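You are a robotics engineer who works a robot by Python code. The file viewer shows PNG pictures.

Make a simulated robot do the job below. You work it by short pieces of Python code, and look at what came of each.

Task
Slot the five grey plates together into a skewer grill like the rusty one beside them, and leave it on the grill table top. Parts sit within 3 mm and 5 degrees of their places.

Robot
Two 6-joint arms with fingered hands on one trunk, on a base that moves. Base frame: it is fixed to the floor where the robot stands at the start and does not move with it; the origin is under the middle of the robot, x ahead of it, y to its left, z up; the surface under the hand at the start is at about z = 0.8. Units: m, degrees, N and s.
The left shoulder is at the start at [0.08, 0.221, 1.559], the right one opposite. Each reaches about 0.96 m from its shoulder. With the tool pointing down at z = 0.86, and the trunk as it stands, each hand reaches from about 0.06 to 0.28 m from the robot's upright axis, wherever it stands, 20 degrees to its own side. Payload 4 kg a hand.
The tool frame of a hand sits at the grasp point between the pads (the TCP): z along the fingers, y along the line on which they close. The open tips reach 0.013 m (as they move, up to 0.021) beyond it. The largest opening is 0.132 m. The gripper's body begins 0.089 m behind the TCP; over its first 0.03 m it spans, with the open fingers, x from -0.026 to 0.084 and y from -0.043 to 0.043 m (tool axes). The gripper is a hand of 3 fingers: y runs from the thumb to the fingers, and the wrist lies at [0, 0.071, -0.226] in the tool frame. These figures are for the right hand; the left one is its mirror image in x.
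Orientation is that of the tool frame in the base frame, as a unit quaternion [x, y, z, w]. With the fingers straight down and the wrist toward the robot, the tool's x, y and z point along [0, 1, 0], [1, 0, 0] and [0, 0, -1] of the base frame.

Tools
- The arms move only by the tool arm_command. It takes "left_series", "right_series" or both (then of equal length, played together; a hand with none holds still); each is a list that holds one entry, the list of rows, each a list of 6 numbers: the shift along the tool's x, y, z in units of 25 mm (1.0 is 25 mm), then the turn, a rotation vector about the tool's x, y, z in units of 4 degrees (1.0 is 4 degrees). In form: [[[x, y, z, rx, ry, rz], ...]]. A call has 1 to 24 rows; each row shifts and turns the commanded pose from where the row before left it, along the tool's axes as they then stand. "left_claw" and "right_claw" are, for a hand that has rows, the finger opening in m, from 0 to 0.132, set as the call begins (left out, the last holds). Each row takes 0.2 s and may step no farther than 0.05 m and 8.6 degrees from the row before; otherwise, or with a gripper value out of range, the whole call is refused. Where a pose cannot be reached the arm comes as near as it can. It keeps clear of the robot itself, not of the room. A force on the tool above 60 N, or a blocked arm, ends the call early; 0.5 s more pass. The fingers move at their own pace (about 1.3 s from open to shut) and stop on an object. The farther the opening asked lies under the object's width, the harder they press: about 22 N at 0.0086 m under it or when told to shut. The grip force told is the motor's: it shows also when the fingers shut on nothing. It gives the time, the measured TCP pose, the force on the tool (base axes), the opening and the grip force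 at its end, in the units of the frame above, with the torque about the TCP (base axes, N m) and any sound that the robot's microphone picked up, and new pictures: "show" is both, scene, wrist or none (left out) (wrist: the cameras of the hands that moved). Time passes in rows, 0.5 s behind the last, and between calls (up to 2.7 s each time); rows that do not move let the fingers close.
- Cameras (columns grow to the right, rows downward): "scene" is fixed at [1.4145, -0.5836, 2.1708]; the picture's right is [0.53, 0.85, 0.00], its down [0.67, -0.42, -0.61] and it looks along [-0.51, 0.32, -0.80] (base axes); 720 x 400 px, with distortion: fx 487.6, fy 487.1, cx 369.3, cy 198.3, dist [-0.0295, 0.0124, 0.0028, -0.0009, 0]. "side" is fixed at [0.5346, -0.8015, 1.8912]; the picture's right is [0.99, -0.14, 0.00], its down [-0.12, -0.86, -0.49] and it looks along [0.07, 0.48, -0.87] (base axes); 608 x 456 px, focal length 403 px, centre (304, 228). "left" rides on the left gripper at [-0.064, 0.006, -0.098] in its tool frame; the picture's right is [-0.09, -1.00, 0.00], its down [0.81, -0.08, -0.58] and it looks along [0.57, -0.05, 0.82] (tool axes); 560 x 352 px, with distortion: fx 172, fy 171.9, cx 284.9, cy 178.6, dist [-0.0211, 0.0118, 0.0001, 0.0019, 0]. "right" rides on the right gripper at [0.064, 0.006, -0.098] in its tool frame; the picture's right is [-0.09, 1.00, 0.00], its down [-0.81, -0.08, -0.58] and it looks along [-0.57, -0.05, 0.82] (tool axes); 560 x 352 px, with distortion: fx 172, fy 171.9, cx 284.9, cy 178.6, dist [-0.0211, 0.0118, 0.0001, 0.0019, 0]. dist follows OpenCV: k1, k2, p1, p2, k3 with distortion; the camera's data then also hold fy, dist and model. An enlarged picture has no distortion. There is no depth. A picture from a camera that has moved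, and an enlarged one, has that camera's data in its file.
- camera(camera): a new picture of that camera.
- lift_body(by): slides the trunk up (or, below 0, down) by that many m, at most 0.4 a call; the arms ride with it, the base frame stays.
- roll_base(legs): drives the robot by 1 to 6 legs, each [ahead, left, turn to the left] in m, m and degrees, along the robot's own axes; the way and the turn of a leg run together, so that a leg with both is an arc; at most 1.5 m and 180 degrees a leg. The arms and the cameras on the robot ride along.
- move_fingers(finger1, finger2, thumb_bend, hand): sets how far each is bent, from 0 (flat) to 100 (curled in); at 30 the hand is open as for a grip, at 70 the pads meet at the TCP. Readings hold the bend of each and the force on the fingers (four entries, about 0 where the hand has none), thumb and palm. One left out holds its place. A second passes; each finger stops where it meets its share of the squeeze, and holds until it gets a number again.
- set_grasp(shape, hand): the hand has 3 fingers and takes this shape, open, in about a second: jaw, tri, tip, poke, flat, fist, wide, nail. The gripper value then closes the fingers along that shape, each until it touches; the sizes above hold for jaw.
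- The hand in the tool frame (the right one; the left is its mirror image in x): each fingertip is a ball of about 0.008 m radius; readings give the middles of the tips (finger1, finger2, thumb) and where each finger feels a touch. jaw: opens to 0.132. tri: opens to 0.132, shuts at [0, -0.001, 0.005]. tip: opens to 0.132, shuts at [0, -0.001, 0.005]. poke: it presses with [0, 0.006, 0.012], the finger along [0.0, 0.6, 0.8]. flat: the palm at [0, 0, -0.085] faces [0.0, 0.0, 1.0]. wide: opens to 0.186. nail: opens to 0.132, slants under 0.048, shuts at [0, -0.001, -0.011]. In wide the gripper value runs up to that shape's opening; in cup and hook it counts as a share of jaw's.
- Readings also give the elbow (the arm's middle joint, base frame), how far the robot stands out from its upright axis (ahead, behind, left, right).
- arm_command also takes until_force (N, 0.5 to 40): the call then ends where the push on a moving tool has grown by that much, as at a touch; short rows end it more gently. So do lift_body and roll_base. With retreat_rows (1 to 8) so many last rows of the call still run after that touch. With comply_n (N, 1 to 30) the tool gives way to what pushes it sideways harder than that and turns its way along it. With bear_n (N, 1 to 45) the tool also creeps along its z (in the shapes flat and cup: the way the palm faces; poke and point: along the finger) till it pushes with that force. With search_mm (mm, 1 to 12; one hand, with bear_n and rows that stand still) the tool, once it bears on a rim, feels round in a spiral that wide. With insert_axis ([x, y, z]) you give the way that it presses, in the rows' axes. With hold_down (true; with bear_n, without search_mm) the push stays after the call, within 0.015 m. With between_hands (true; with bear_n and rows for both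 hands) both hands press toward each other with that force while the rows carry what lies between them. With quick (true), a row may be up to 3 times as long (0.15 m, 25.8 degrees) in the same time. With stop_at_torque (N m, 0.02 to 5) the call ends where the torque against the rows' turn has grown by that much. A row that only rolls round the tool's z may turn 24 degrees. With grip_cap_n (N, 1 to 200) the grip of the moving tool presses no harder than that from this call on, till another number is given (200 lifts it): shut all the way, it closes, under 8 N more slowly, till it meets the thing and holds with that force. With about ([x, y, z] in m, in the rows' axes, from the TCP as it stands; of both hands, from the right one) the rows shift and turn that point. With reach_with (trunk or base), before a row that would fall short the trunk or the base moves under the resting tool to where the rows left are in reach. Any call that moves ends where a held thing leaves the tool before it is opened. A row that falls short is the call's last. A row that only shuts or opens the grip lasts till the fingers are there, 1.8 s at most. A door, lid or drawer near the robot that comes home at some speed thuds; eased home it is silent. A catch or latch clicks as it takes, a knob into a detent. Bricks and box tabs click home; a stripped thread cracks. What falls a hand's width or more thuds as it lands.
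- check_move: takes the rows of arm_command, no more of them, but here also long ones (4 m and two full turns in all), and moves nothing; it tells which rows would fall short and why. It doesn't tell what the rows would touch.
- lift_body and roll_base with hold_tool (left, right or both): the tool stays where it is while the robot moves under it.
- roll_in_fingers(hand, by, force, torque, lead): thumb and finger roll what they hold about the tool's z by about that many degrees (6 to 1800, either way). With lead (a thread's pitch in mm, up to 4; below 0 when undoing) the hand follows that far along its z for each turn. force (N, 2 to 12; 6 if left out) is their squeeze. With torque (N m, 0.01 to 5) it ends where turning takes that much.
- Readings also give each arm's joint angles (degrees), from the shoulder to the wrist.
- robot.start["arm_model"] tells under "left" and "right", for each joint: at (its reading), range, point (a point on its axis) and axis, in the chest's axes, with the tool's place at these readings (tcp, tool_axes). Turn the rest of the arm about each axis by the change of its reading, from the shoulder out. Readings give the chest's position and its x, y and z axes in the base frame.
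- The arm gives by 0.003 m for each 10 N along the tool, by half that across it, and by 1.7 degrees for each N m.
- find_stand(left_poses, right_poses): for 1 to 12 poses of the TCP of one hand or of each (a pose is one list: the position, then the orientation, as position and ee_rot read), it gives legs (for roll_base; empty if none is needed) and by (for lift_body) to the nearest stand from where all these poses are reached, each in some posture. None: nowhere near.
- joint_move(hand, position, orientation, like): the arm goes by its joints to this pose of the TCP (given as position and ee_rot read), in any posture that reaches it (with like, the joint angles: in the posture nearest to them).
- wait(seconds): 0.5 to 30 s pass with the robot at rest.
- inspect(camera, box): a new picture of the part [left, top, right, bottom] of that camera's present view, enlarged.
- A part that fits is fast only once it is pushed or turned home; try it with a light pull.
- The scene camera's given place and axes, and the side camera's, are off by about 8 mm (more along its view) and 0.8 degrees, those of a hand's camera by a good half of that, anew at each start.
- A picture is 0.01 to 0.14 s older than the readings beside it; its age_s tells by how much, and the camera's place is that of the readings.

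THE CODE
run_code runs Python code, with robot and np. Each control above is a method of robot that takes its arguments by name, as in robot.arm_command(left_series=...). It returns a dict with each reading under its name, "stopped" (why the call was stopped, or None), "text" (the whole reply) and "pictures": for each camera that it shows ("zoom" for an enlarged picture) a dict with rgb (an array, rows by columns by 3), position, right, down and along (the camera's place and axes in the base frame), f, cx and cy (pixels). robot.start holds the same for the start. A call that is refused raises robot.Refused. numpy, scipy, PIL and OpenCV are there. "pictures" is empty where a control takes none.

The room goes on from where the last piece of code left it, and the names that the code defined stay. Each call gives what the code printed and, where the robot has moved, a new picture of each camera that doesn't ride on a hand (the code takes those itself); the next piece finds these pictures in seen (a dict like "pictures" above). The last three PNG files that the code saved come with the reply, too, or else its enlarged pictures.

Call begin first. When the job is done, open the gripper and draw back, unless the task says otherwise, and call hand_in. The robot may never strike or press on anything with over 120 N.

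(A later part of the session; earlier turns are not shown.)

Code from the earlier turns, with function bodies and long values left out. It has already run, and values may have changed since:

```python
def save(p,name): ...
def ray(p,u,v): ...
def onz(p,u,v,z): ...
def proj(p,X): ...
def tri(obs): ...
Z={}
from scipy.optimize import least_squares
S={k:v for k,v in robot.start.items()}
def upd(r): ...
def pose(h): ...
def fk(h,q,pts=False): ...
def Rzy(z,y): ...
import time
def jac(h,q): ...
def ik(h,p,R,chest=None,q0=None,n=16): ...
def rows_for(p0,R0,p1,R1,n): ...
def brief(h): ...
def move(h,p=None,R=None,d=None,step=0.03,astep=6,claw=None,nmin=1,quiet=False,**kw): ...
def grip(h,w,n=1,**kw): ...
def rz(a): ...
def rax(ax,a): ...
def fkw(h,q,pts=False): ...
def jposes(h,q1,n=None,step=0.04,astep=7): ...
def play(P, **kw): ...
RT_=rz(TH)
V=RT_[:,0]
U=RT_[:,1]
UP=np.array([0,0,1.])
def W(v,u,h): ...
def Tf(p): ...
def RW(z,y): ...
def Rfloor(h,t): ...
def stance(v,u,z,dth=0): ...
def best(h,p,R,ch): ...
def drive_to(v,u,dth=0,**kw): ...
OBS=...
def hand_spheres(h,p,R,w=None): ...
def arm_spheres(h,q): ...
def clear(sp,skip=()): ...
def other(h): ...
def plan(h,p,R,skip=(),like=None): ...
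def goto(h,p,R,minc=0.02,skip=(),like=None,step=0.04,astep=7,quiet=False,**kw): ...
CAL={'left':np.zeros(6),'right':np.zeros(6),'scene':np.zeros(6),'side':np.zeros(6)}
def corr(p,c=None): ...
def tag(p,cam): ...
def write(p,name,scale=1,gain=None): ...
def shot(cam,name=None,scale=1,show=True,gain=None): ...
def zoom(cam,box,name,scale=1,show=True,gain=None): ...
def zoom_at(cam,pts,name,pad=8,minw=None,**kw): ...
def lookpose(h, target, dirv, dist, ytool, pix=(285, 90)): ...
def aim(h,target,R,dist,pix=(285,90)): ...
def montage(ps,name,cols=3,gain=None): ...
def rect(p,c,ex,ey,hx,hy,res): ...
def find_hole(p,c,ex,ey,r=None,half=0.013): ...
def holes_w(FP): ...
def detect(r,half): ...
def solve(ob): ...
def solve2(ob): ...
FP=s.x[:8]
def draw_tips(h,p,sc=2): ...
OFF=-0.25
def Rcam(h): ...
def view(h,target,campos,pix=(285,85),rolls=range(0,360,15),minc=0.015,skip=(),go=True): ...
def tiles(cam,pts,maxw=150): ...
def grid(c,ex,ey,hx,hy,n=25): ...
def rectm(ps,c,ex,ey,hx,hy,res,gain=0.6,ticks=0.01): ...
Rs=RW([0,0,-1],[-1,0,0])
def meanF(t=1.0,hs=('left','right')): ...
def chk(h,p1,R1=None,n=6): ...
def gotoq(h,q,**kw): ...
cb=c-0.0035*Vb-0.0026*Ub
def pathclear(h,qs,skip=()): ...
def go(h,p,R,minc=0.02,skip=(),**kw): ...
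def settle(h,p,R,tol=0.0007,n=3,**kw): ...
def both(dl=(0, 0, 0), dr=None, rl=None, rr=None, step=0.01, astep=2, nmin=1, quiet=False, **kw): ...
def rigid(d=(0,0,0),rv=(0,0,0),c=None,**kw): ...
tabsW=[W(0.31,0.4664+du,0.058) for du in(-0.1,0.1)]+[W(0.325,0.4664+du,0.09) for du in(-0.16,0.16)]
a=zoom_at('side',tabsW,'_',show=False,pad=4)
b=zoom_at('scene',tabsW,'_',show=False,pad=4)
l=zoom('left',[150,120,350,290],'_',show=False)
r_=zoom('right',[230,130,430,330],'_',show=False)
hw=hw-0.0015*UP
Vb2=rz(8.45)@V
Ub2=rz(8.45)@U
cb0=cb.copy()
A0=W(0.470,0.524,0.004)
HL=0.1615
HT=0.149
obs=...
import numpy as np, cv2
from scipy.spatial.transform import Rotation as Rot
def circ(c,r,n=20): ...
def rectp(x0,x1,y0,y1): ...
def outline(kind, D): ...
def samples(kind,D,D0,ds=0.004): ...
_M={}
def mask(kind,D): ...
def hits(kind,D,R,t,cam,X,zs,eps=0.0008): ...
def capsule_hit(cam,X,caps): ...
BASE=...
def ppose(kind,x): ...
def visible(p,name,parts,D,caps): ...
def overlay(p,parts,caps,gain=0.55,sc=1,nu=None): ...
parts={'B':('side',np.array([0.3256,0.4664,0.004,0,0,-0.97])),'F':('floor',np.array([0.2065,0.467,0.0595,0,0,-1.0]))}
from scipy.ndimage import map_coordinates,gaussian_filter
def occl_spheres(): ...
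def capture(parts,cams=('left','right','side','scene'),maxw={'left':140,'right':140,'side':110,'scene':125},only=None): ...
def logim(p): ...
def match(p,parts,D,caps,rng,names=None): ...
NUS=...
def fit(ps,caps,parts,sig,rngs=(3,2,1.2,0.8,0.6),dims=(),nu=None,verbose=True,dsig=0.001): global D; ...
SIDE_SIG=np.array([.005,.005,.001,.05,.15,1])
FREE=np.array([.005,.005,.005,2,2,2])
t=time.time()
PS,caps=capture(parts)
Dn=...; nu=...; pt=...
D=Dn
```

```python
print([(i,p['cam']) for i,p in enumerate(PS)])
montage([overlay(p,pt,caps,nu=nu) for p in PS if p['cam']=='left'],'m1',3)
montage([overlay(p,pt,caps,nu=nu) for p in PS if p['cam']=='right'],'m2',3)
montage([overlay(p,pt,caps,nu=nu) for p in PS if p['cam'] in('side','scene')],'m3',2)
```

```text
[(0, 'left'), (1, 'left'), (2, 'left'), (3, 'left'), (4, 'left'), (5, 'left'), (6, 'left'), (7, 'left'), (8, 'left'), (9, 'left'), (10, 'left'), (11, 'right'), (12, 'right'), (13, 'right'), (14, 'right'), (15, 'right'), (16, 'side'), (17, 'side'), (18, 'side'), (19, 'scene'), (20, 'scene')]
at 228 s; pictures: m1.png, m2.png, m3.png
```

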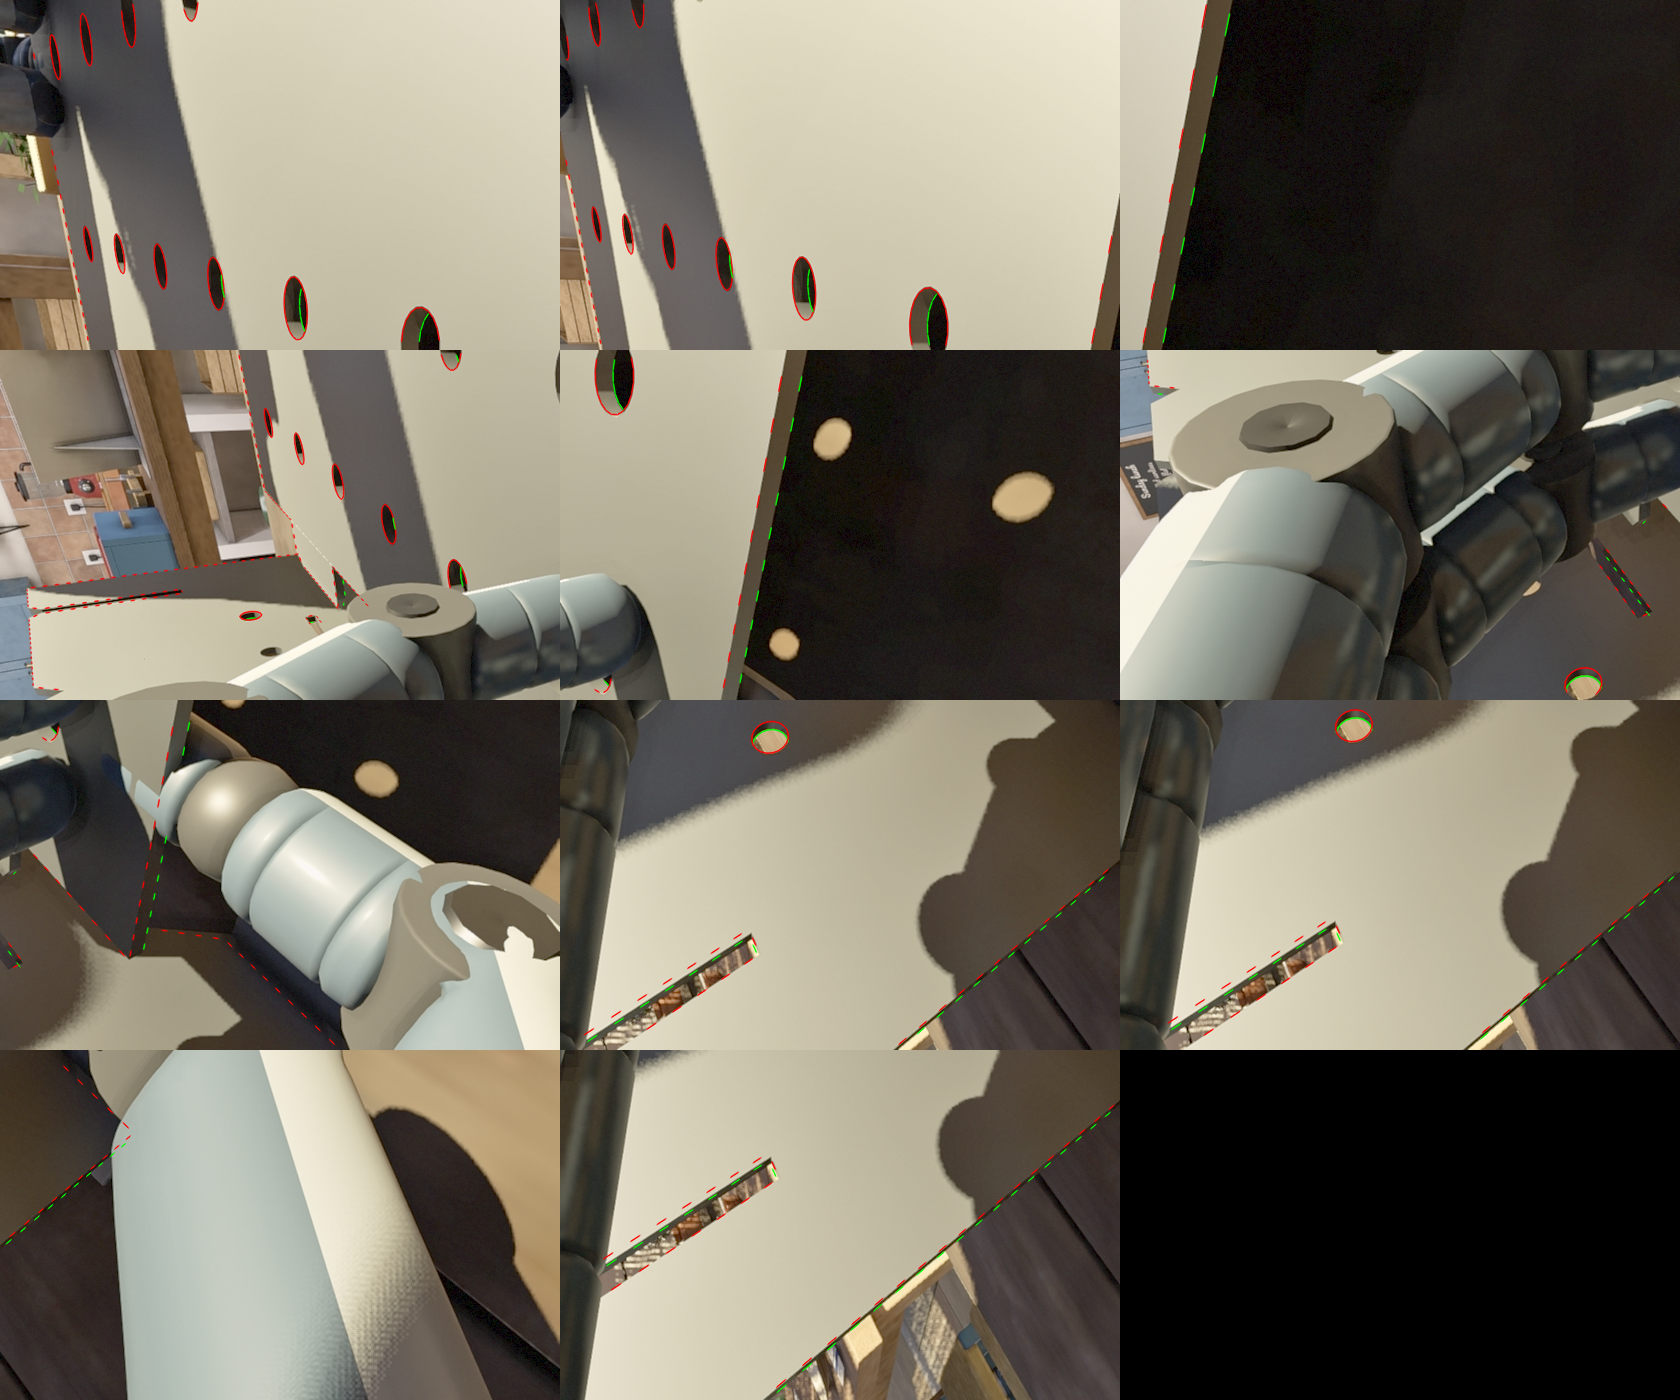

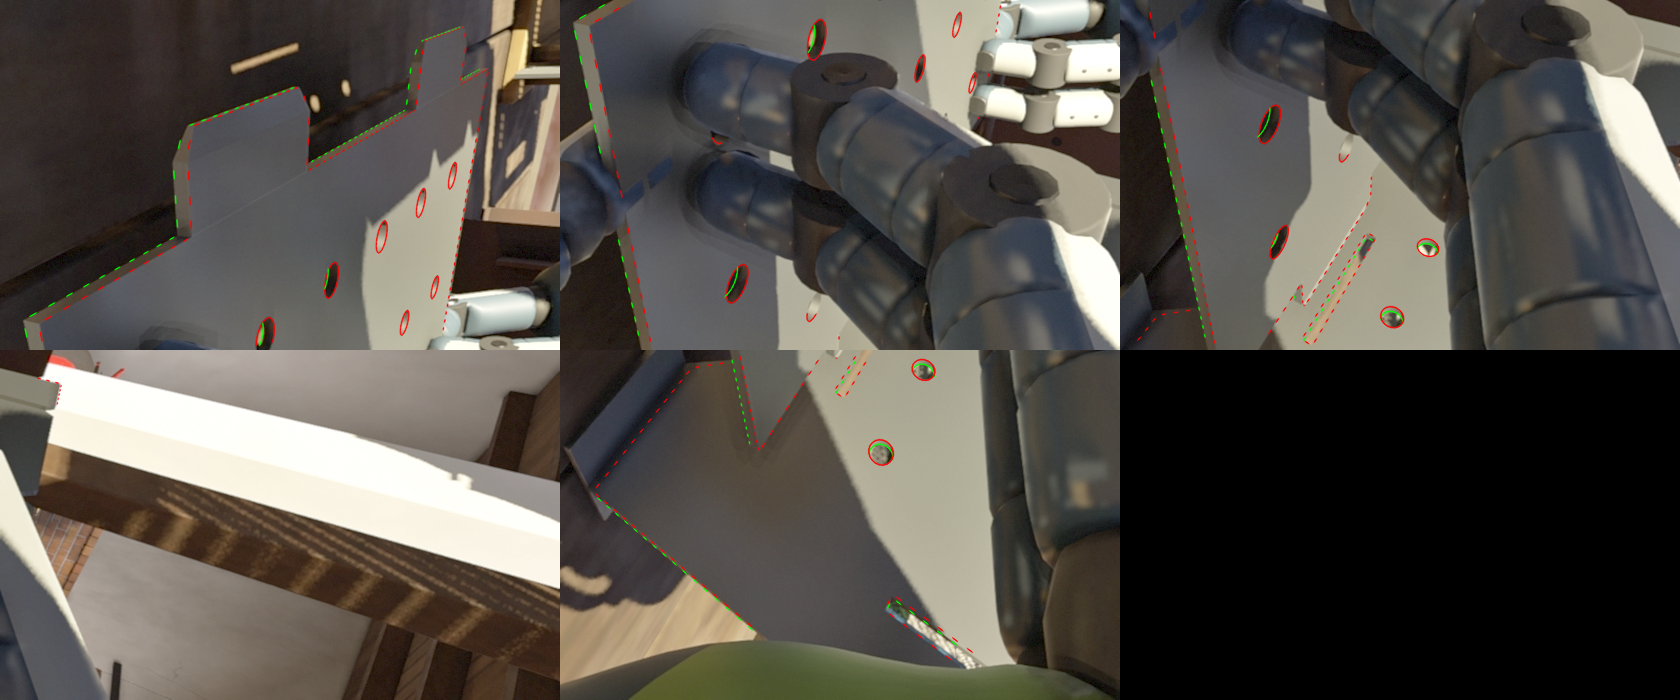

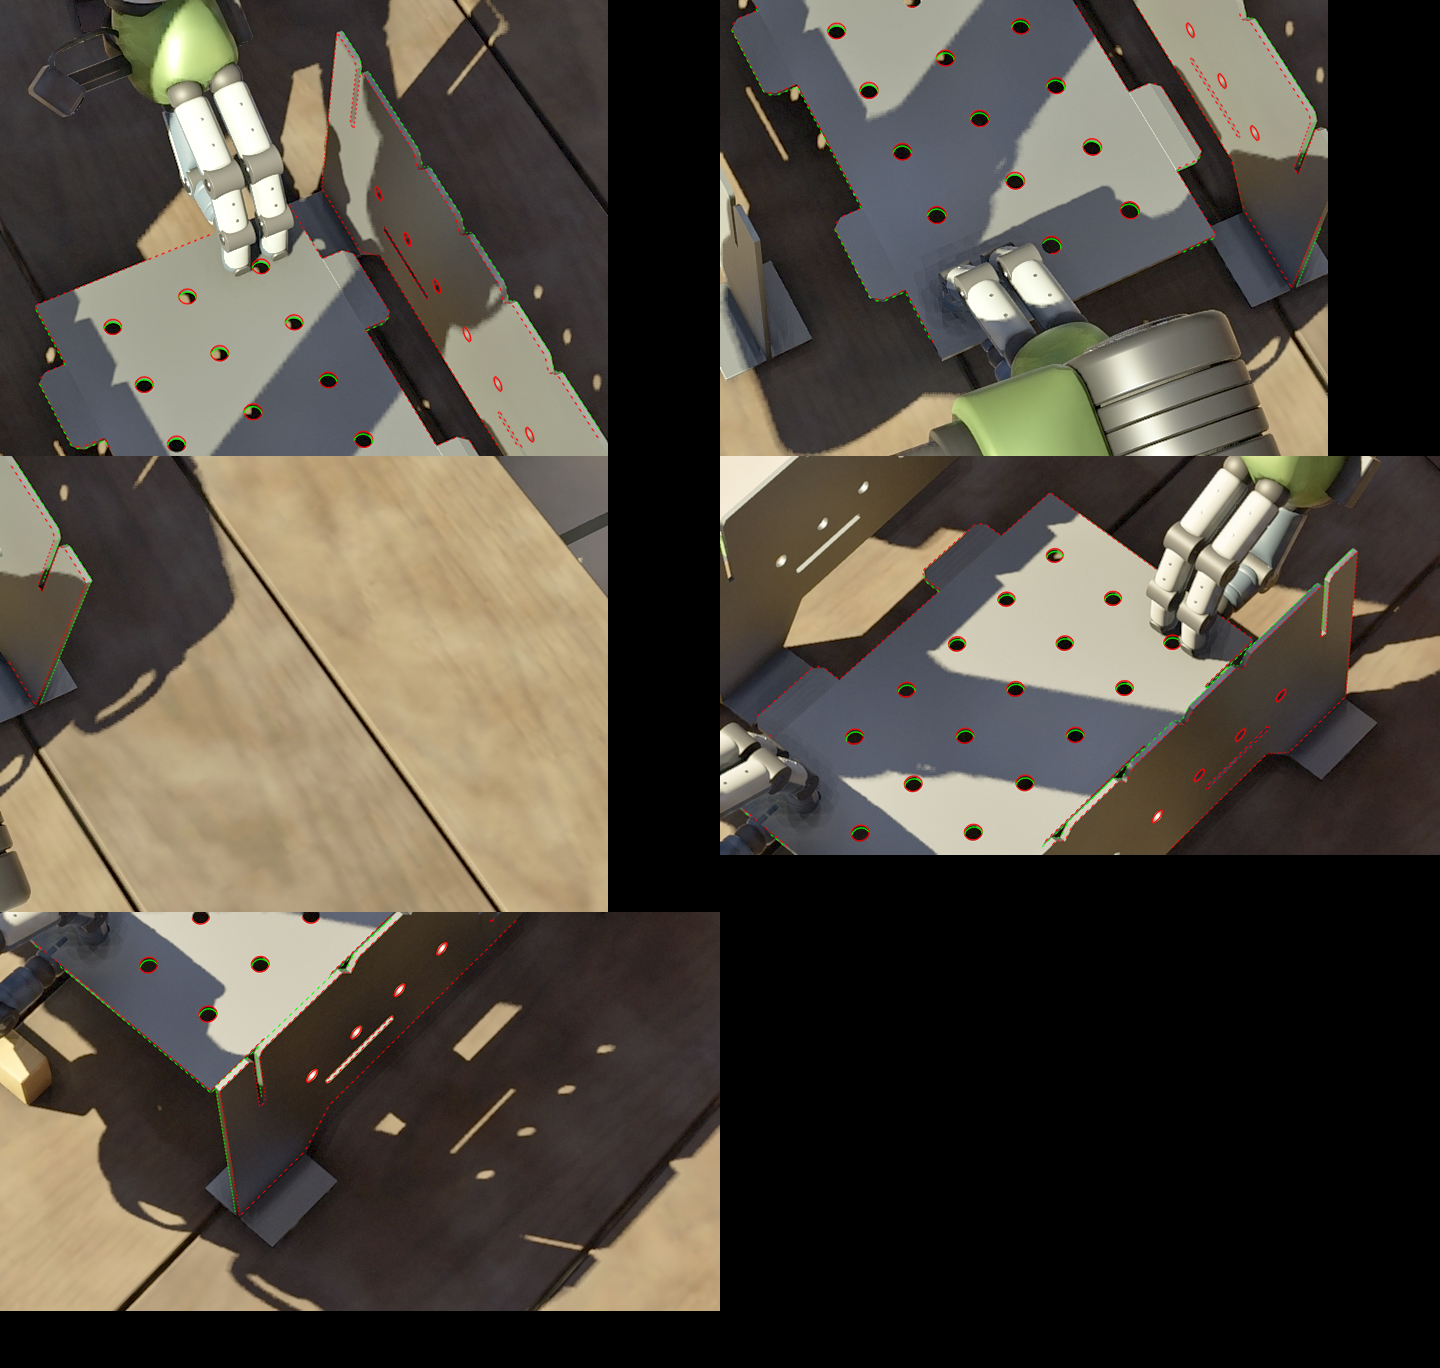

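```python
for c in('side','scene'): CAL[c]=CAL[c]+nu[c];NUS[c]=np.r_[[.002]*3,[.0015]*3]
def tabs(pt,side,sg):
    Rs_,ts=ppose('side',pt[side][1]);Rf,tf=ppose('floor',pt['F'][1]);out=[]
    for s in(-1,1):
        X=tf+Rf@[s*D['sc'],-sg*(D['fW']+D['tbl']),0];l=(X-ts)@Rs_
        out.append([l[0]-s*D['sc'],l[1]-D['sh'],-sg*l[2]-D['t']/2])
    out=np.array(out)*1000;print(side,'right tab (du,dh,gap)',np.round(out[0],2),' left tab',np.round(out[1],2));return out
def align_floor(pt,gap,**kw):
    Rs_,ts=ppose('side',pt['B'][1]);Rf,tf=ppose('floor',pt['F'][1])
    tt=ts+Rs_@[0,D['sh'],-(gap+D['t']/2+D['fW']+D['tbl'])];rv=pt['B'][1][3:]-pt['F'][1][3:];rv[1]=-pt['F'][1][4]
    print('move',(tt-tf)@RT_*1000,rv);r=rigid((tt-tf)@RT_,rv,c=tf,**kw)
    x=pt['F'][1].copy();x[:3]=Tf(tt);x[3:]+=rv;return pt|{'F':('floor',x)}
tabs(pt,'B',1)
pt=align_floor(pt,0.004,step=0.004,until_force=3);meanF()
PS,caps=capture(pt)
pt,nu,_=fit(PS,caps,pt,{'B':SIDE_SIG,'F':FREE},rngs=(2.5,1.5,1,0.7),verbose=2);tabs(pt,'B',1);
```

```text
B right tab (du,dh,gap) [-3.15 -0.97 21.98]  left tab [-3.15 -0.94 22.94]
move [18.5272  3.4761  1.3234] [-0.0138  0.3332 -0.4167]
left meanF(vuh) [-0.15 -0.68 -4.66] T [-0.6   0.03 -0.01] p [0.273  0.5836 0.0628] w 0.0036 gf 21.9 ff [12.0, 12.3, 0.0, 0.0, 28.8, 0.0] bend [70.0, 70.0, 68.0]
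right meanF(vuh) [ 0.34  0.27 -5.35] T [0.51 0.04 0.02] p [0.1794 0.3538 0.0625] w 0.0041 gf 22.0 ff [11.2, 9.5, 0.1, 0.0, 25.9, 0.0] bend [70.0, 70.0, 69.0]
{('left', 'F'): (440, 0.34), ('left', 'B'): (305, 0.41), ('right', 'F'): (640, 0.29), ('right', 'B'): (233, 0.65), ('side', 'B'): (657, 0.23), ('side', 'F'): (305, 0.27), ('scene', 'B'): (607, 0.49), ('scene', 'F'): (286, 0.36)}
B [ 0.3268  0.4683  0.007   0.165  -0.1366 -1.1153]
F [ 0.2261  0.4688  0.0609  0.2378 -0.023  -1.4036]
{'left': array([-1.4,  0.1,  0.7, -1.1, -3.3,  4. ]), 'right': array([-0.2, -1.4,  1.1, -0.3,  3.3,  1.8]), 'scene': array([ 1.9, -0.3, -0.8, -0.1, -1.2, -0. ]), 'side': array([ 0.1, -0.7, -1. , -0.5, -0. , -0. ])} {}
B right tab (du,dh,gap) [-1.73 -0.58  3.63]  left tab [-1.73 -0.41  2.97]
at 231 s; pictures: scene, side, 337_zoom.png, 340_zoom.png, 341_zoom.png
```

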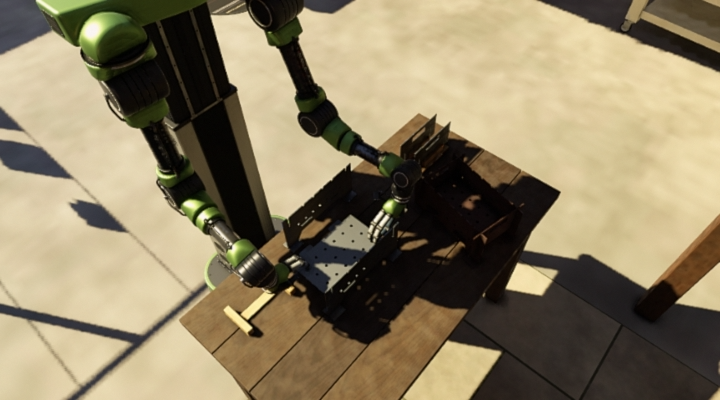

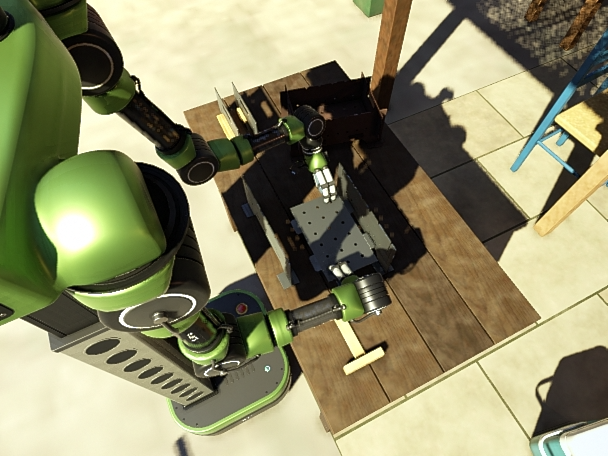

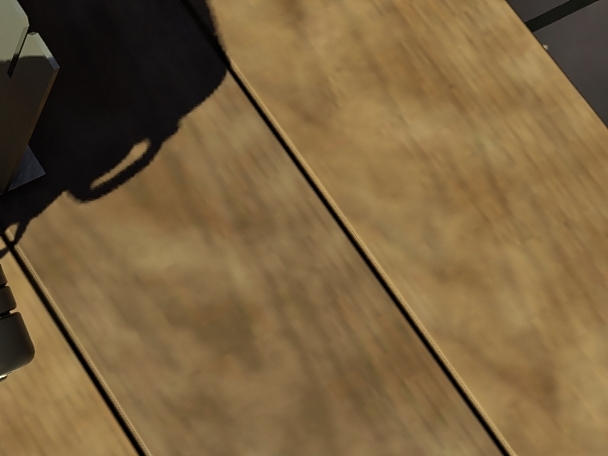

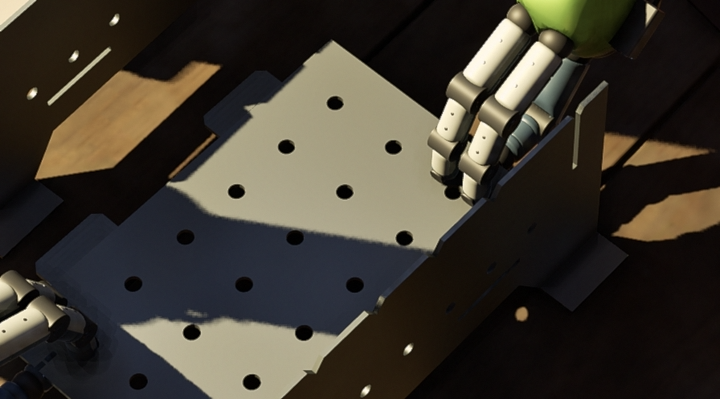

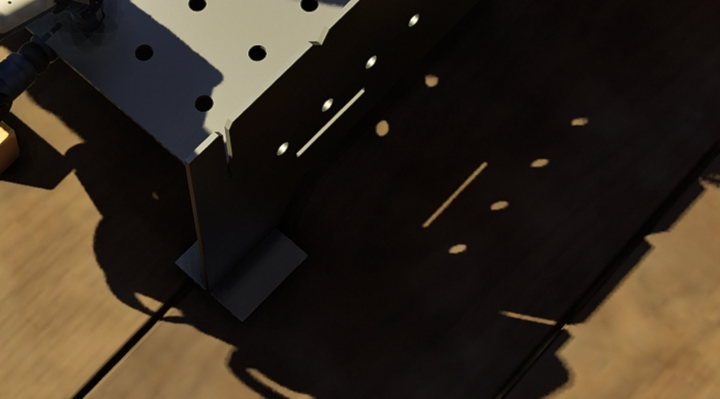

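```python
pt=align_floor(pt,0.0012,step=0.002,nmin=2);meanF()
PS,caps=capture(pt)
pt,nu,_=fit(PS,caps,pt,{'B':SIDE_SIG,'F':FREE},rngs=(2,1.2,0.7),verbose=2);tabs(pt,'B',1)
def slotpts(pt,side,s):
    R,t=ppose('side',pt[side][1]);return [t+R@[s*D['sc']+a,D['sh']+b,0] for a in(-.03,.03) for b in(-.005,.005)]
ims=[zoom_at(c,slotpts(pt,'B',s),'_',show=False,pad=3) for c,s in(('right',-1),('left',1),('left',-1),('side',1))]
montage(ims,'m',2,gain=0.6)
```

```text
move [2.1262 1.2059 0.3135] [-0.0728  0.023   0.2883]
left meanF(vuh) [ 0.1  -0.64 -4.34] T [-0.58 -0.01  0.03] p [0.2755 0.5853 0.0629] w 0.0036 gf 21.8 ff [11.8, 13.0, 0.1, 0.1, 29.2, 0.0] bend [70.0, 70.0, 68.0]
right meanF(vuh) [ 0.08  0.75 -5.59] T [0.52 0.01 0.05] p [0.1807 0.3562 0.0625] w 0.0041 gf 21.7 ff [11.9, 8.7, 0.0, 0.0, 26.0, 0.1] bend [70.0, 70.0, 69.0]
{('left', 'F'): (747, 0.36), ('left', 'B'): (453, 0.55), ('right', 'F'): (682, 0.32), ('right', 'B'): (213, 0.58), ('side', 'B'): (615, 0.21), ('side', 'F'): (304, 0.33), ('scene', 'B'): (623, 0.47), ('scene', 'F'): (283, 0.34)}
B [ 0.327   0.468   0.0072  0.1988 -0.1585 -1.133 ]
F [ 0.2285  0.4699  0.0613  0.0411 -0.0185 -1.2752]
{'left': array([-1.2, -0.5,  1.3, -1.3, -3.5,  1.8]), 'right': array([ 0.8, -1.2,  1.3, -0.6,  4.5,  3.5]), 'scene': array([ 1.5, -0.8, -0.7, -0.6, -1.1,  0.1]), 'side': array([ 0.5, -0.5, -1. , -0.4, -0.2,  0.1])} {}
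B right tab (du,dh,gap) [-0.08 -0.17  1.28]  left tab [-0.08 -0.53  0.95]
at 233 s; pictures: scene, side, m.png
```

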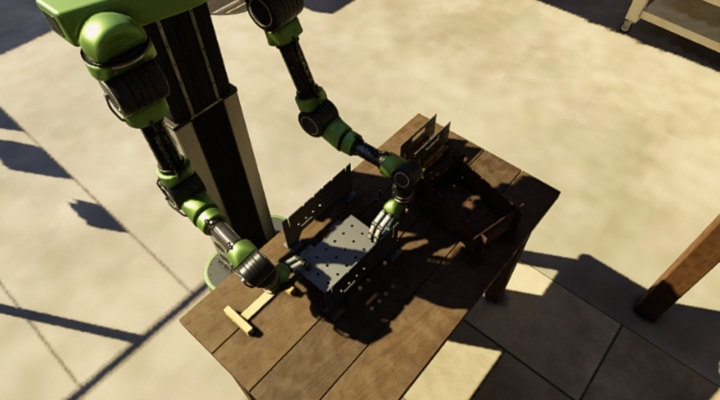

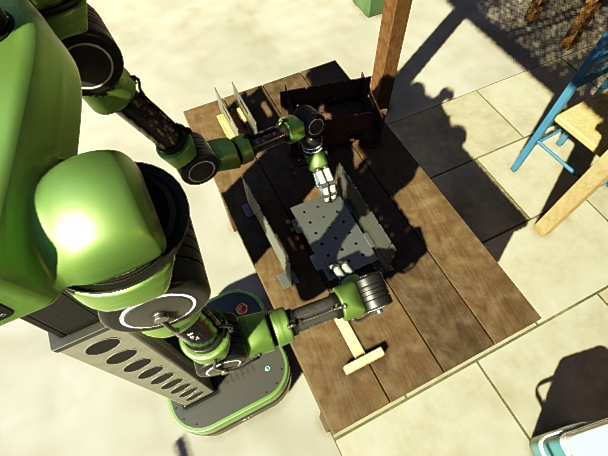

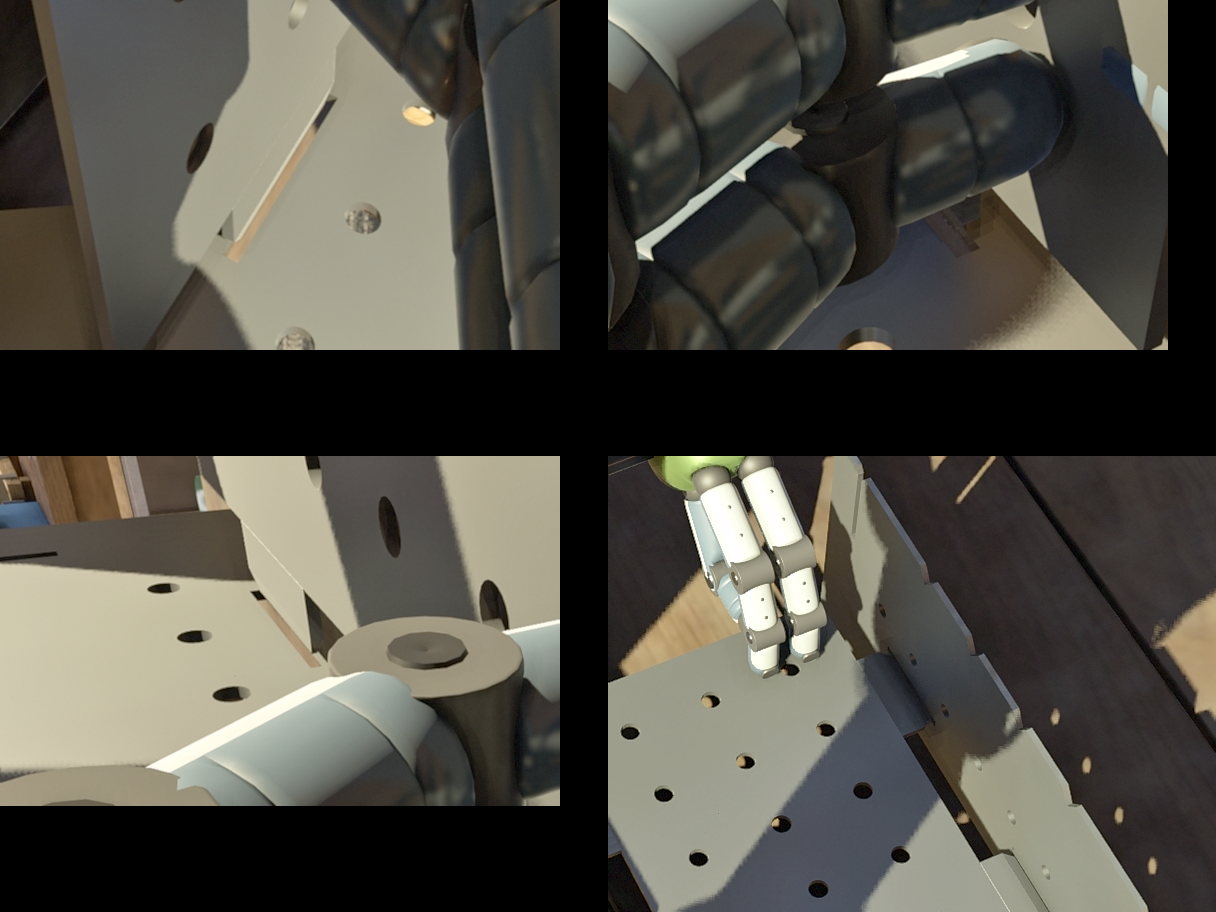

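```python
def sumF(r): return (np.array(r['left_mean force'])+np.array(r['right_mean force']))@RT_
nB=np.array([1,-0.0197,0]);tot=0
both((0,0,0.0004),(0,0,0.0002))
for st in(0.003,0.003,0.004,0.004,0.003):
    r=both(nB*st,step=0.001);tot+=st
    r=upd(robot.wait(seconds=1.0));F=sumF(r);print(round(tot*1000,1),F,np.array(r['left_mean force'])@RT_,Tf(r['left_position']),Tf(r['right_position']))
    if F[0]<-2.2: break
pt['F'][1][:3]+=nB*tot
PS,caps=capture(pt)
pt,nu,_=fit(PS,caps,pt,{'B':SIDE_SIG,'F':FREE},rngs=(2.5,1.5,0.7),verbose=1);tabs(pt,'B',1)
ims=[zoom_at(c,slotpts(pt,'B',s),'_',show=False,pad=3) for c,s in(('right',-1),('left',-1),('scene',1),('scene',-1))]
montage(ims,'m',2,gain=0.5)
```

```text
3.0 [ 0.1459 -0.0363 -9.77  ] [ 0.5599  0.2719 -4.61  ] [0.278  0.5846 0.0627] [0.1826 0.3555 0.0637]
6.0 [ 0.0298 -0.6923 -9.76  ] [ 0.0055 -1.0625 -4.77  ] [0.2811 0.5853 0.0645] [0.1863 0.3571 0.0643]
10.0 [-0.1137  0.2676 -9.67  ] [ 0.4897  0.9036 -4.8   ] [0.2848 0.5855 0.0632] [0.1902 0.3557 0.0641]
14.0 [-0.0989 -0.2098 -9.66  ] [ 0.2404  1.1412 -5.08  ] [0.29   0.5844 0.0645] [0.1932 0.3561 0.0628]
17.0 [-0.5828 -1.9134 -9.69  ] [ 1.2729  0.4316 -5.05  ] [0.2923 0.586  0.0623] [0.1973 0.3558 0.0634]
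{('left', 'F'): (552, 0.42), ('left', 'B'): (231, 0.71), ('right', 'F'): (547, 0.38), ('right', 'B'): (175, 0.73), ('side', 'B'): (440, 0.26), ('side', 'F'): (270, 0.3), ('scene', 'B'): (561, 0.41), ('scene', 'F'): (215, 0.4)}
B [ 0.3267  0.4683  0.0071  0.1647 -0.1459 -1.0732]
F [ 0.2452  0.4705  0.0617  0.1277  0.0347 -1.0833]
B right tab (du,dh,gap) [  0.85   0.11 -15.85]  left tab [  0.85   0.03 -15.88]
at 244 s; pictures: scene, side, m.png
```

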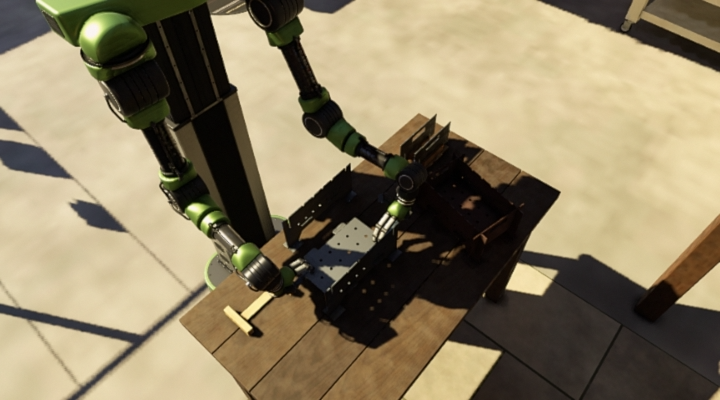

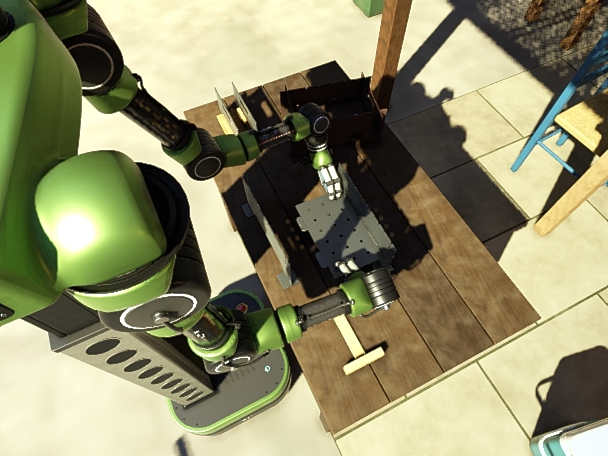

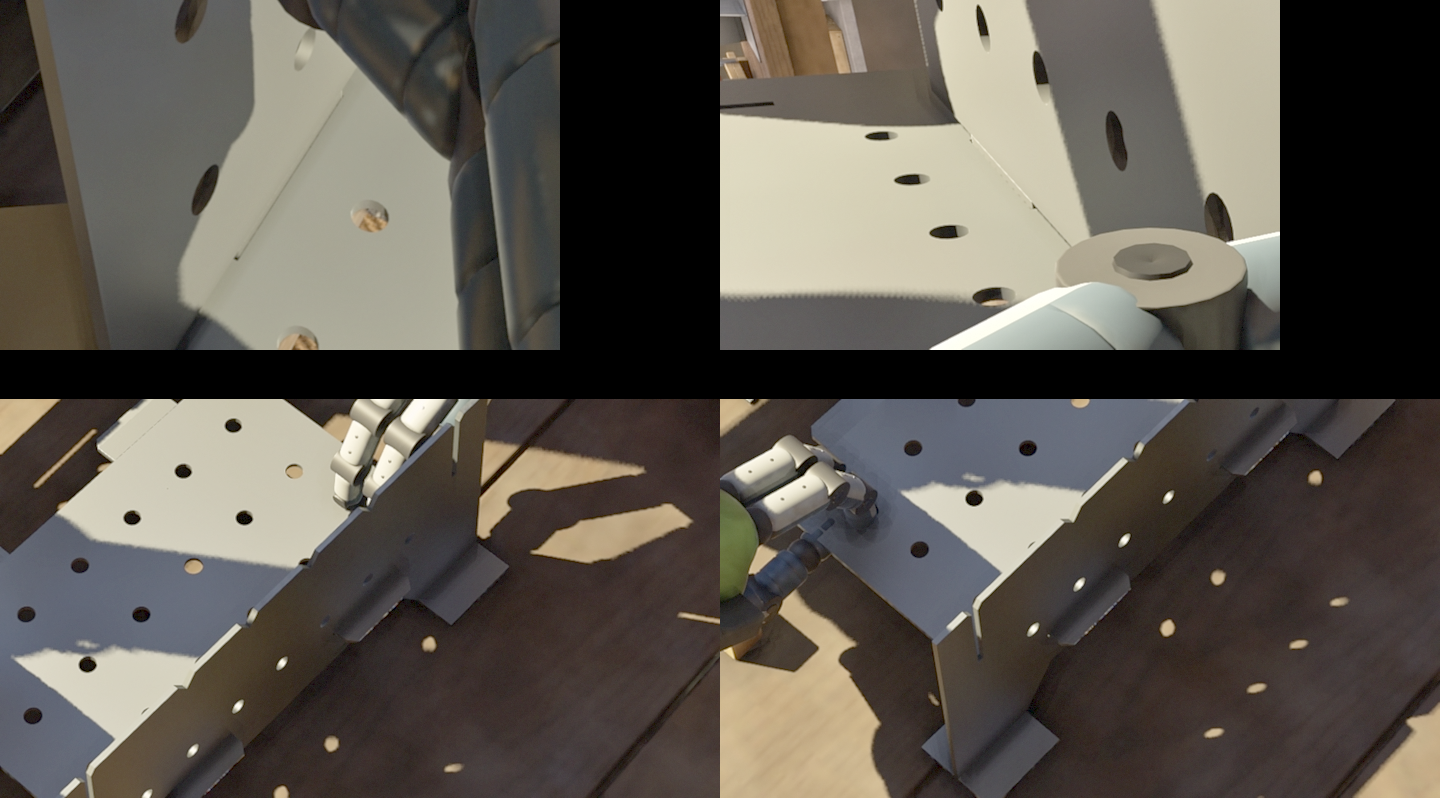

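```python
both((0.0022,-0.0006,0),step=0.001);r=meanF();print(sumF(r))
grip('left',0.008,n=3);meanF()
grip('left',0.024,n=3);meanF()
pt['F'][1][0]+=0.002
PS,caps=capture(pt)
pt,nu,_=fit(PS,caps,pt,{'B':SIDE_SIG*[1,1,1,4,4,1],'F':FREE},rngs=(2.5,1.5,0.7),verbose=1);tabs(pt,'B',1)
montage([shot('left','_',show=False),shot('right','_',show=False),zoom('left',[200,80,380,200],'_',show=False),zoom('right',[190,80,370,200],'_',show=False)],'m',2,gain=0.6)
```

```text
left meanF(vuh) [-0.92  2.49 -4.72] T [-0.64  0.01  0.02] p [0.2936 0.5844 0.0637] w 0.0041 gf 21.6 ff [13.1, 13.7, 0.1, 0.1, 31.3, 0.0] bend [70.0, 70.0, 68.0]
right meanF(vuh) [-1.85 -1.6  -5.21] T [0.61 0.   0.02] p [0.1996 0.3559 0.0638] w 0.004 gf 22.2 ff [13.1, 11.6, 0.0, 0.1, 29.6, 0.1] bend [70.0, 70.0, 69.0]
[-2.7707  0.8896 -9.93  ]
left p [ 0.7136 -0.1137  0.8609] z [ 0.2288 -0.7888 -0.5705] y [ 0.164  -0.5464  0.8213] F [0.9, 0.5, -1.5] T [0.01, -0.01, 0.03] w 0.008 gf 0.1 q [4.9, 15.2, 0.0, 70.5, 15.1, -87.7, -97.8]
  bend [69.0, 69.0, 67.0] ff [0.0, 0.0, 0.0, 0.0, 2.0, 0.0] tips [[-0.0123, 0.0098, 0.0048], [0.0117, 0.0103, 0.005], [0.0007, -0.0135, 0.0041]] None
left meanF(vuh) [ 0.78  0.02 -2.4 ] T [-0.02 -0.02 -0.01] p [0.2942 0.5846 0.0625] w 0.0074 gf 0.0 ff [0.0, 0.0, 0.0, 0.0, 3.2, 0.0] bend [69.0, 69.0, 68.0]
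right meanF(vuh) [-1.49 -0.37 -5.22] T [0.61 0.03 0.06] p [0.1998 0.3557 0.0637] w 0.004 gf 22.0 ff [12.4, 11.7, 0.0, 0.0, 29.4, 0.1] bend [70.0, 70.0, 69.0]
left p [ 0.7133 -0.1136  0.8613] z [ 0.2288 -0.7888 -0.5705] y [ 0.164  -0.5464  0.8213] F [-0.2, -0.8, -0.7] T [0.01, -0.01, 0.01] w 0.0228 gf 0.1 q [5.0, 15.2, 0.0, 70.6, 15.1, -87.8, -97.8]
  bend [62.0, 63.0, 63.0] ff [0.0, 0.1, 0.0, 0.1, 0.1, 0.0] tips [[-0.0119, 0.0192, 0.0059], [0.0118, 0.0197, 0.0057], [-0.0001, -0.0209, 0.0044]] None
left meanF(vuh) [-0.14 -0.13  0.03] T [-0.02 -0.   -0.01] p [0.2941 0.5845 0.0633] w 0.0227 gf 0.0 ff [0.0, 0.0, 0.0, 0.1, 0.1, 0.0] bend [62.0, 62.0, 63.0]
right meanF(vuh) [-1.23 -0.73 -6.14] T [0.58 0.01 0.02] p [0.1998 0.3557 0.0635] w 0.0039 gf 21.9 ff [11.6, 11.7, 0.0, 0.0, 29.4, 0.0] bend [70.0, 70.0, 69.0]
{('left', 'F'): (600, 0.27), ('left', 'B'): (284, 0.5), ('right', 'F'): (550, 0.31), ('right', 'B'): (159, 0.49), ('side', 'B'): (430, 0.23), ('side', 'F'): (251, 0.35), ('scene', 'B'): (553, 0.44), ('scene', 'F'): (216, 0.45)}
B [ 0.3269  0.4684  0.0069  0.1642 -0.1464 -1.1688]
F [ 0.2471  0.4701  0.0615 -0.1758 -0.0825 -1.1278]
B right tab (du,dh,gap) [  0.3    0.6  -17.59]  left tab [  0.29  -0.17 -17.49]
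at 251 s; pictures: scene, side, m.png
```

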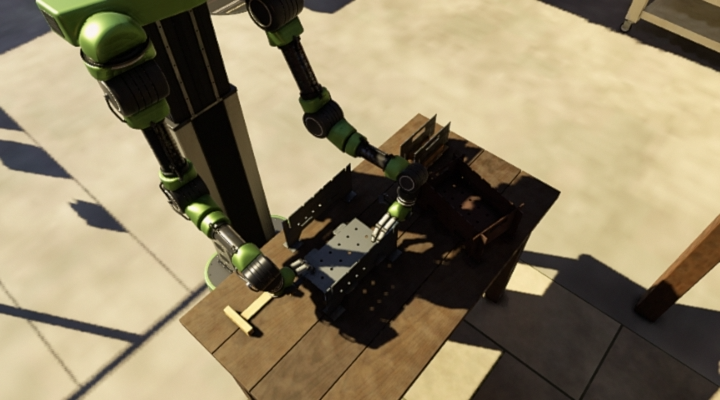

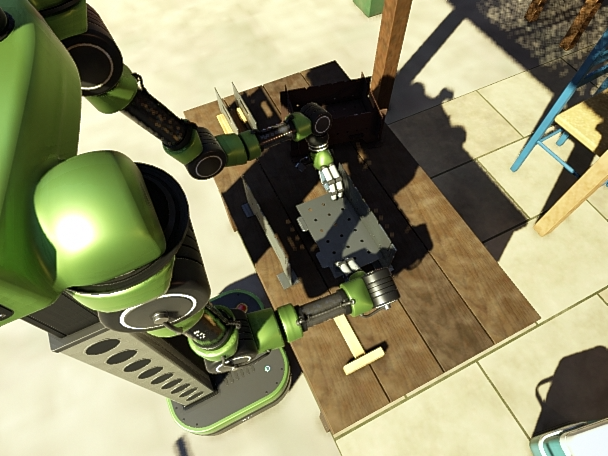

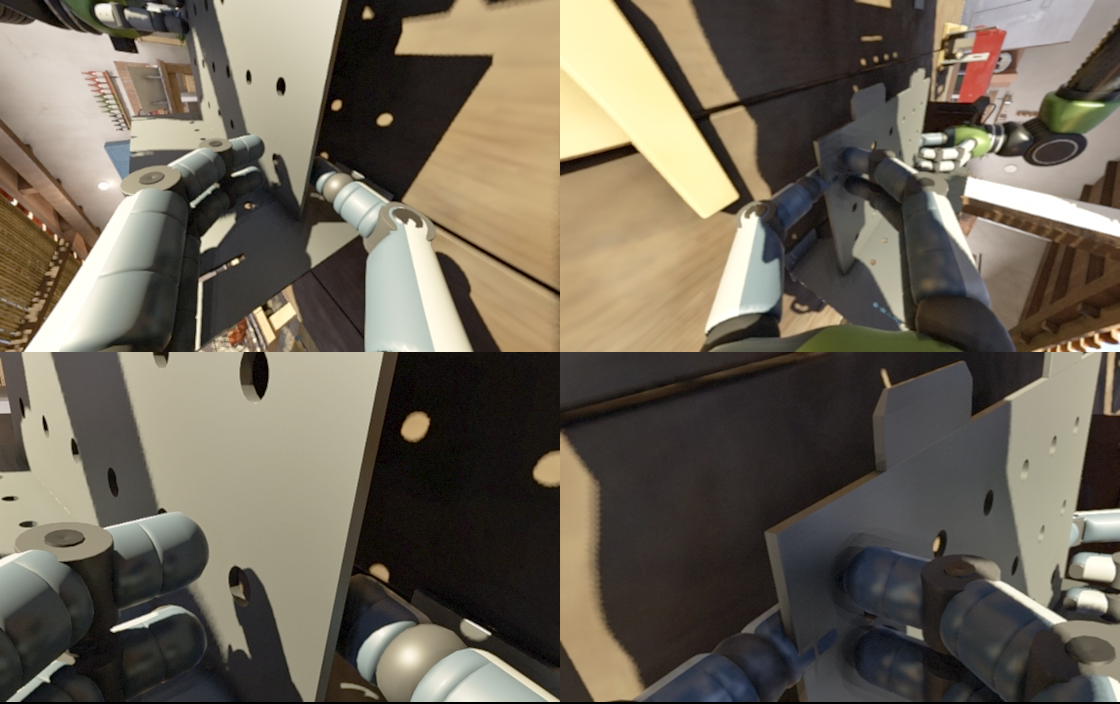

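```python
OBS['B']=([0.3269,0.4684,0.079],[0.004,0.162,0.076],-1.15);OBS['floor']=([0.247,0.47,0.0615],[0.096,0.133,0.002],-1.15)
move('left',d=0.024*U-0.003*V,step=0.004,until_force=3,quiet=True)
move('left',d=0.04*UP-0.01*V,step=0.006,until_force=3,quiet=True)
move('left',d=0.08*UP-0.03*V-0.01*U,step=0.015,claw=0.04)
print(plan('left',W(0.055,0.555,0.2),Rs))
go('left',W(0.055,0.555,0.2),Rs,minc=0.018)
meanF()
pt['A']=('side',np.array([0.0545,0.556,0.006,0,0,0.]))
c=W(0.055,0.555,0.1545)
T2=tiles('left',grid(c,U,V,0.17,0.01))
montage([rectm(T2,c,-U,-V,0.18,0.02,0.0003)],'m',1)
```

```text
left p [ 0.6698 -0.1145  0.9807] z [ 0.2259 -0.788  -0.5727] y [ 0.1635 -0.5489  0.8197] F [0.1, -0.4, 0.1] T [0.03, 0.02, -0.02] w 0.0388 gf 0.0 q [7.3, 8.9, 0.0, 99.0, 15.9, -109.8, -94.1]
  err mm [ 2.9069 -1.4078  0.1   ] deg [0. 0. 0.] | 
(array([ -39.,  -24.,    0.,  140.,  -24.,  -83., -146.]), (0.004, 'A', 1), 0.146)
left at [0.0543 0.5557 0.201 ] q [-39.5, -24.6, 0.0, 140.7, -23.8, -83.7, -145.3] clear (0.039, 'A', 0) 0.193 err mm [-0.9  0.5  1. ] deg [-0.19  0.14  0.02]
left meanF(vuh) [-0.02 -0.25  0.15] T [-0.01  0.01  0.  ] p [0.0541 0.5557 0.2009] w 0.0388 gf 0.1 ff [0.0, 0.0, 0.0, 0.1, 0.1, 0.0] bend [58.0, 58.0, 58.0]
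right meanF(vuh) [-0.96 -0.6  -5.99] T [0.61 0.03 0.  ] p [0.1998 0.3557 0.0636] w 0.0039 gf 22.1 ff [12.3, 12.0, 0.0, 0.0, 30.4, 0.0] bend [70.0, 70.0, 69.0]
at 262 s; pictures: scene, side, m.png
```

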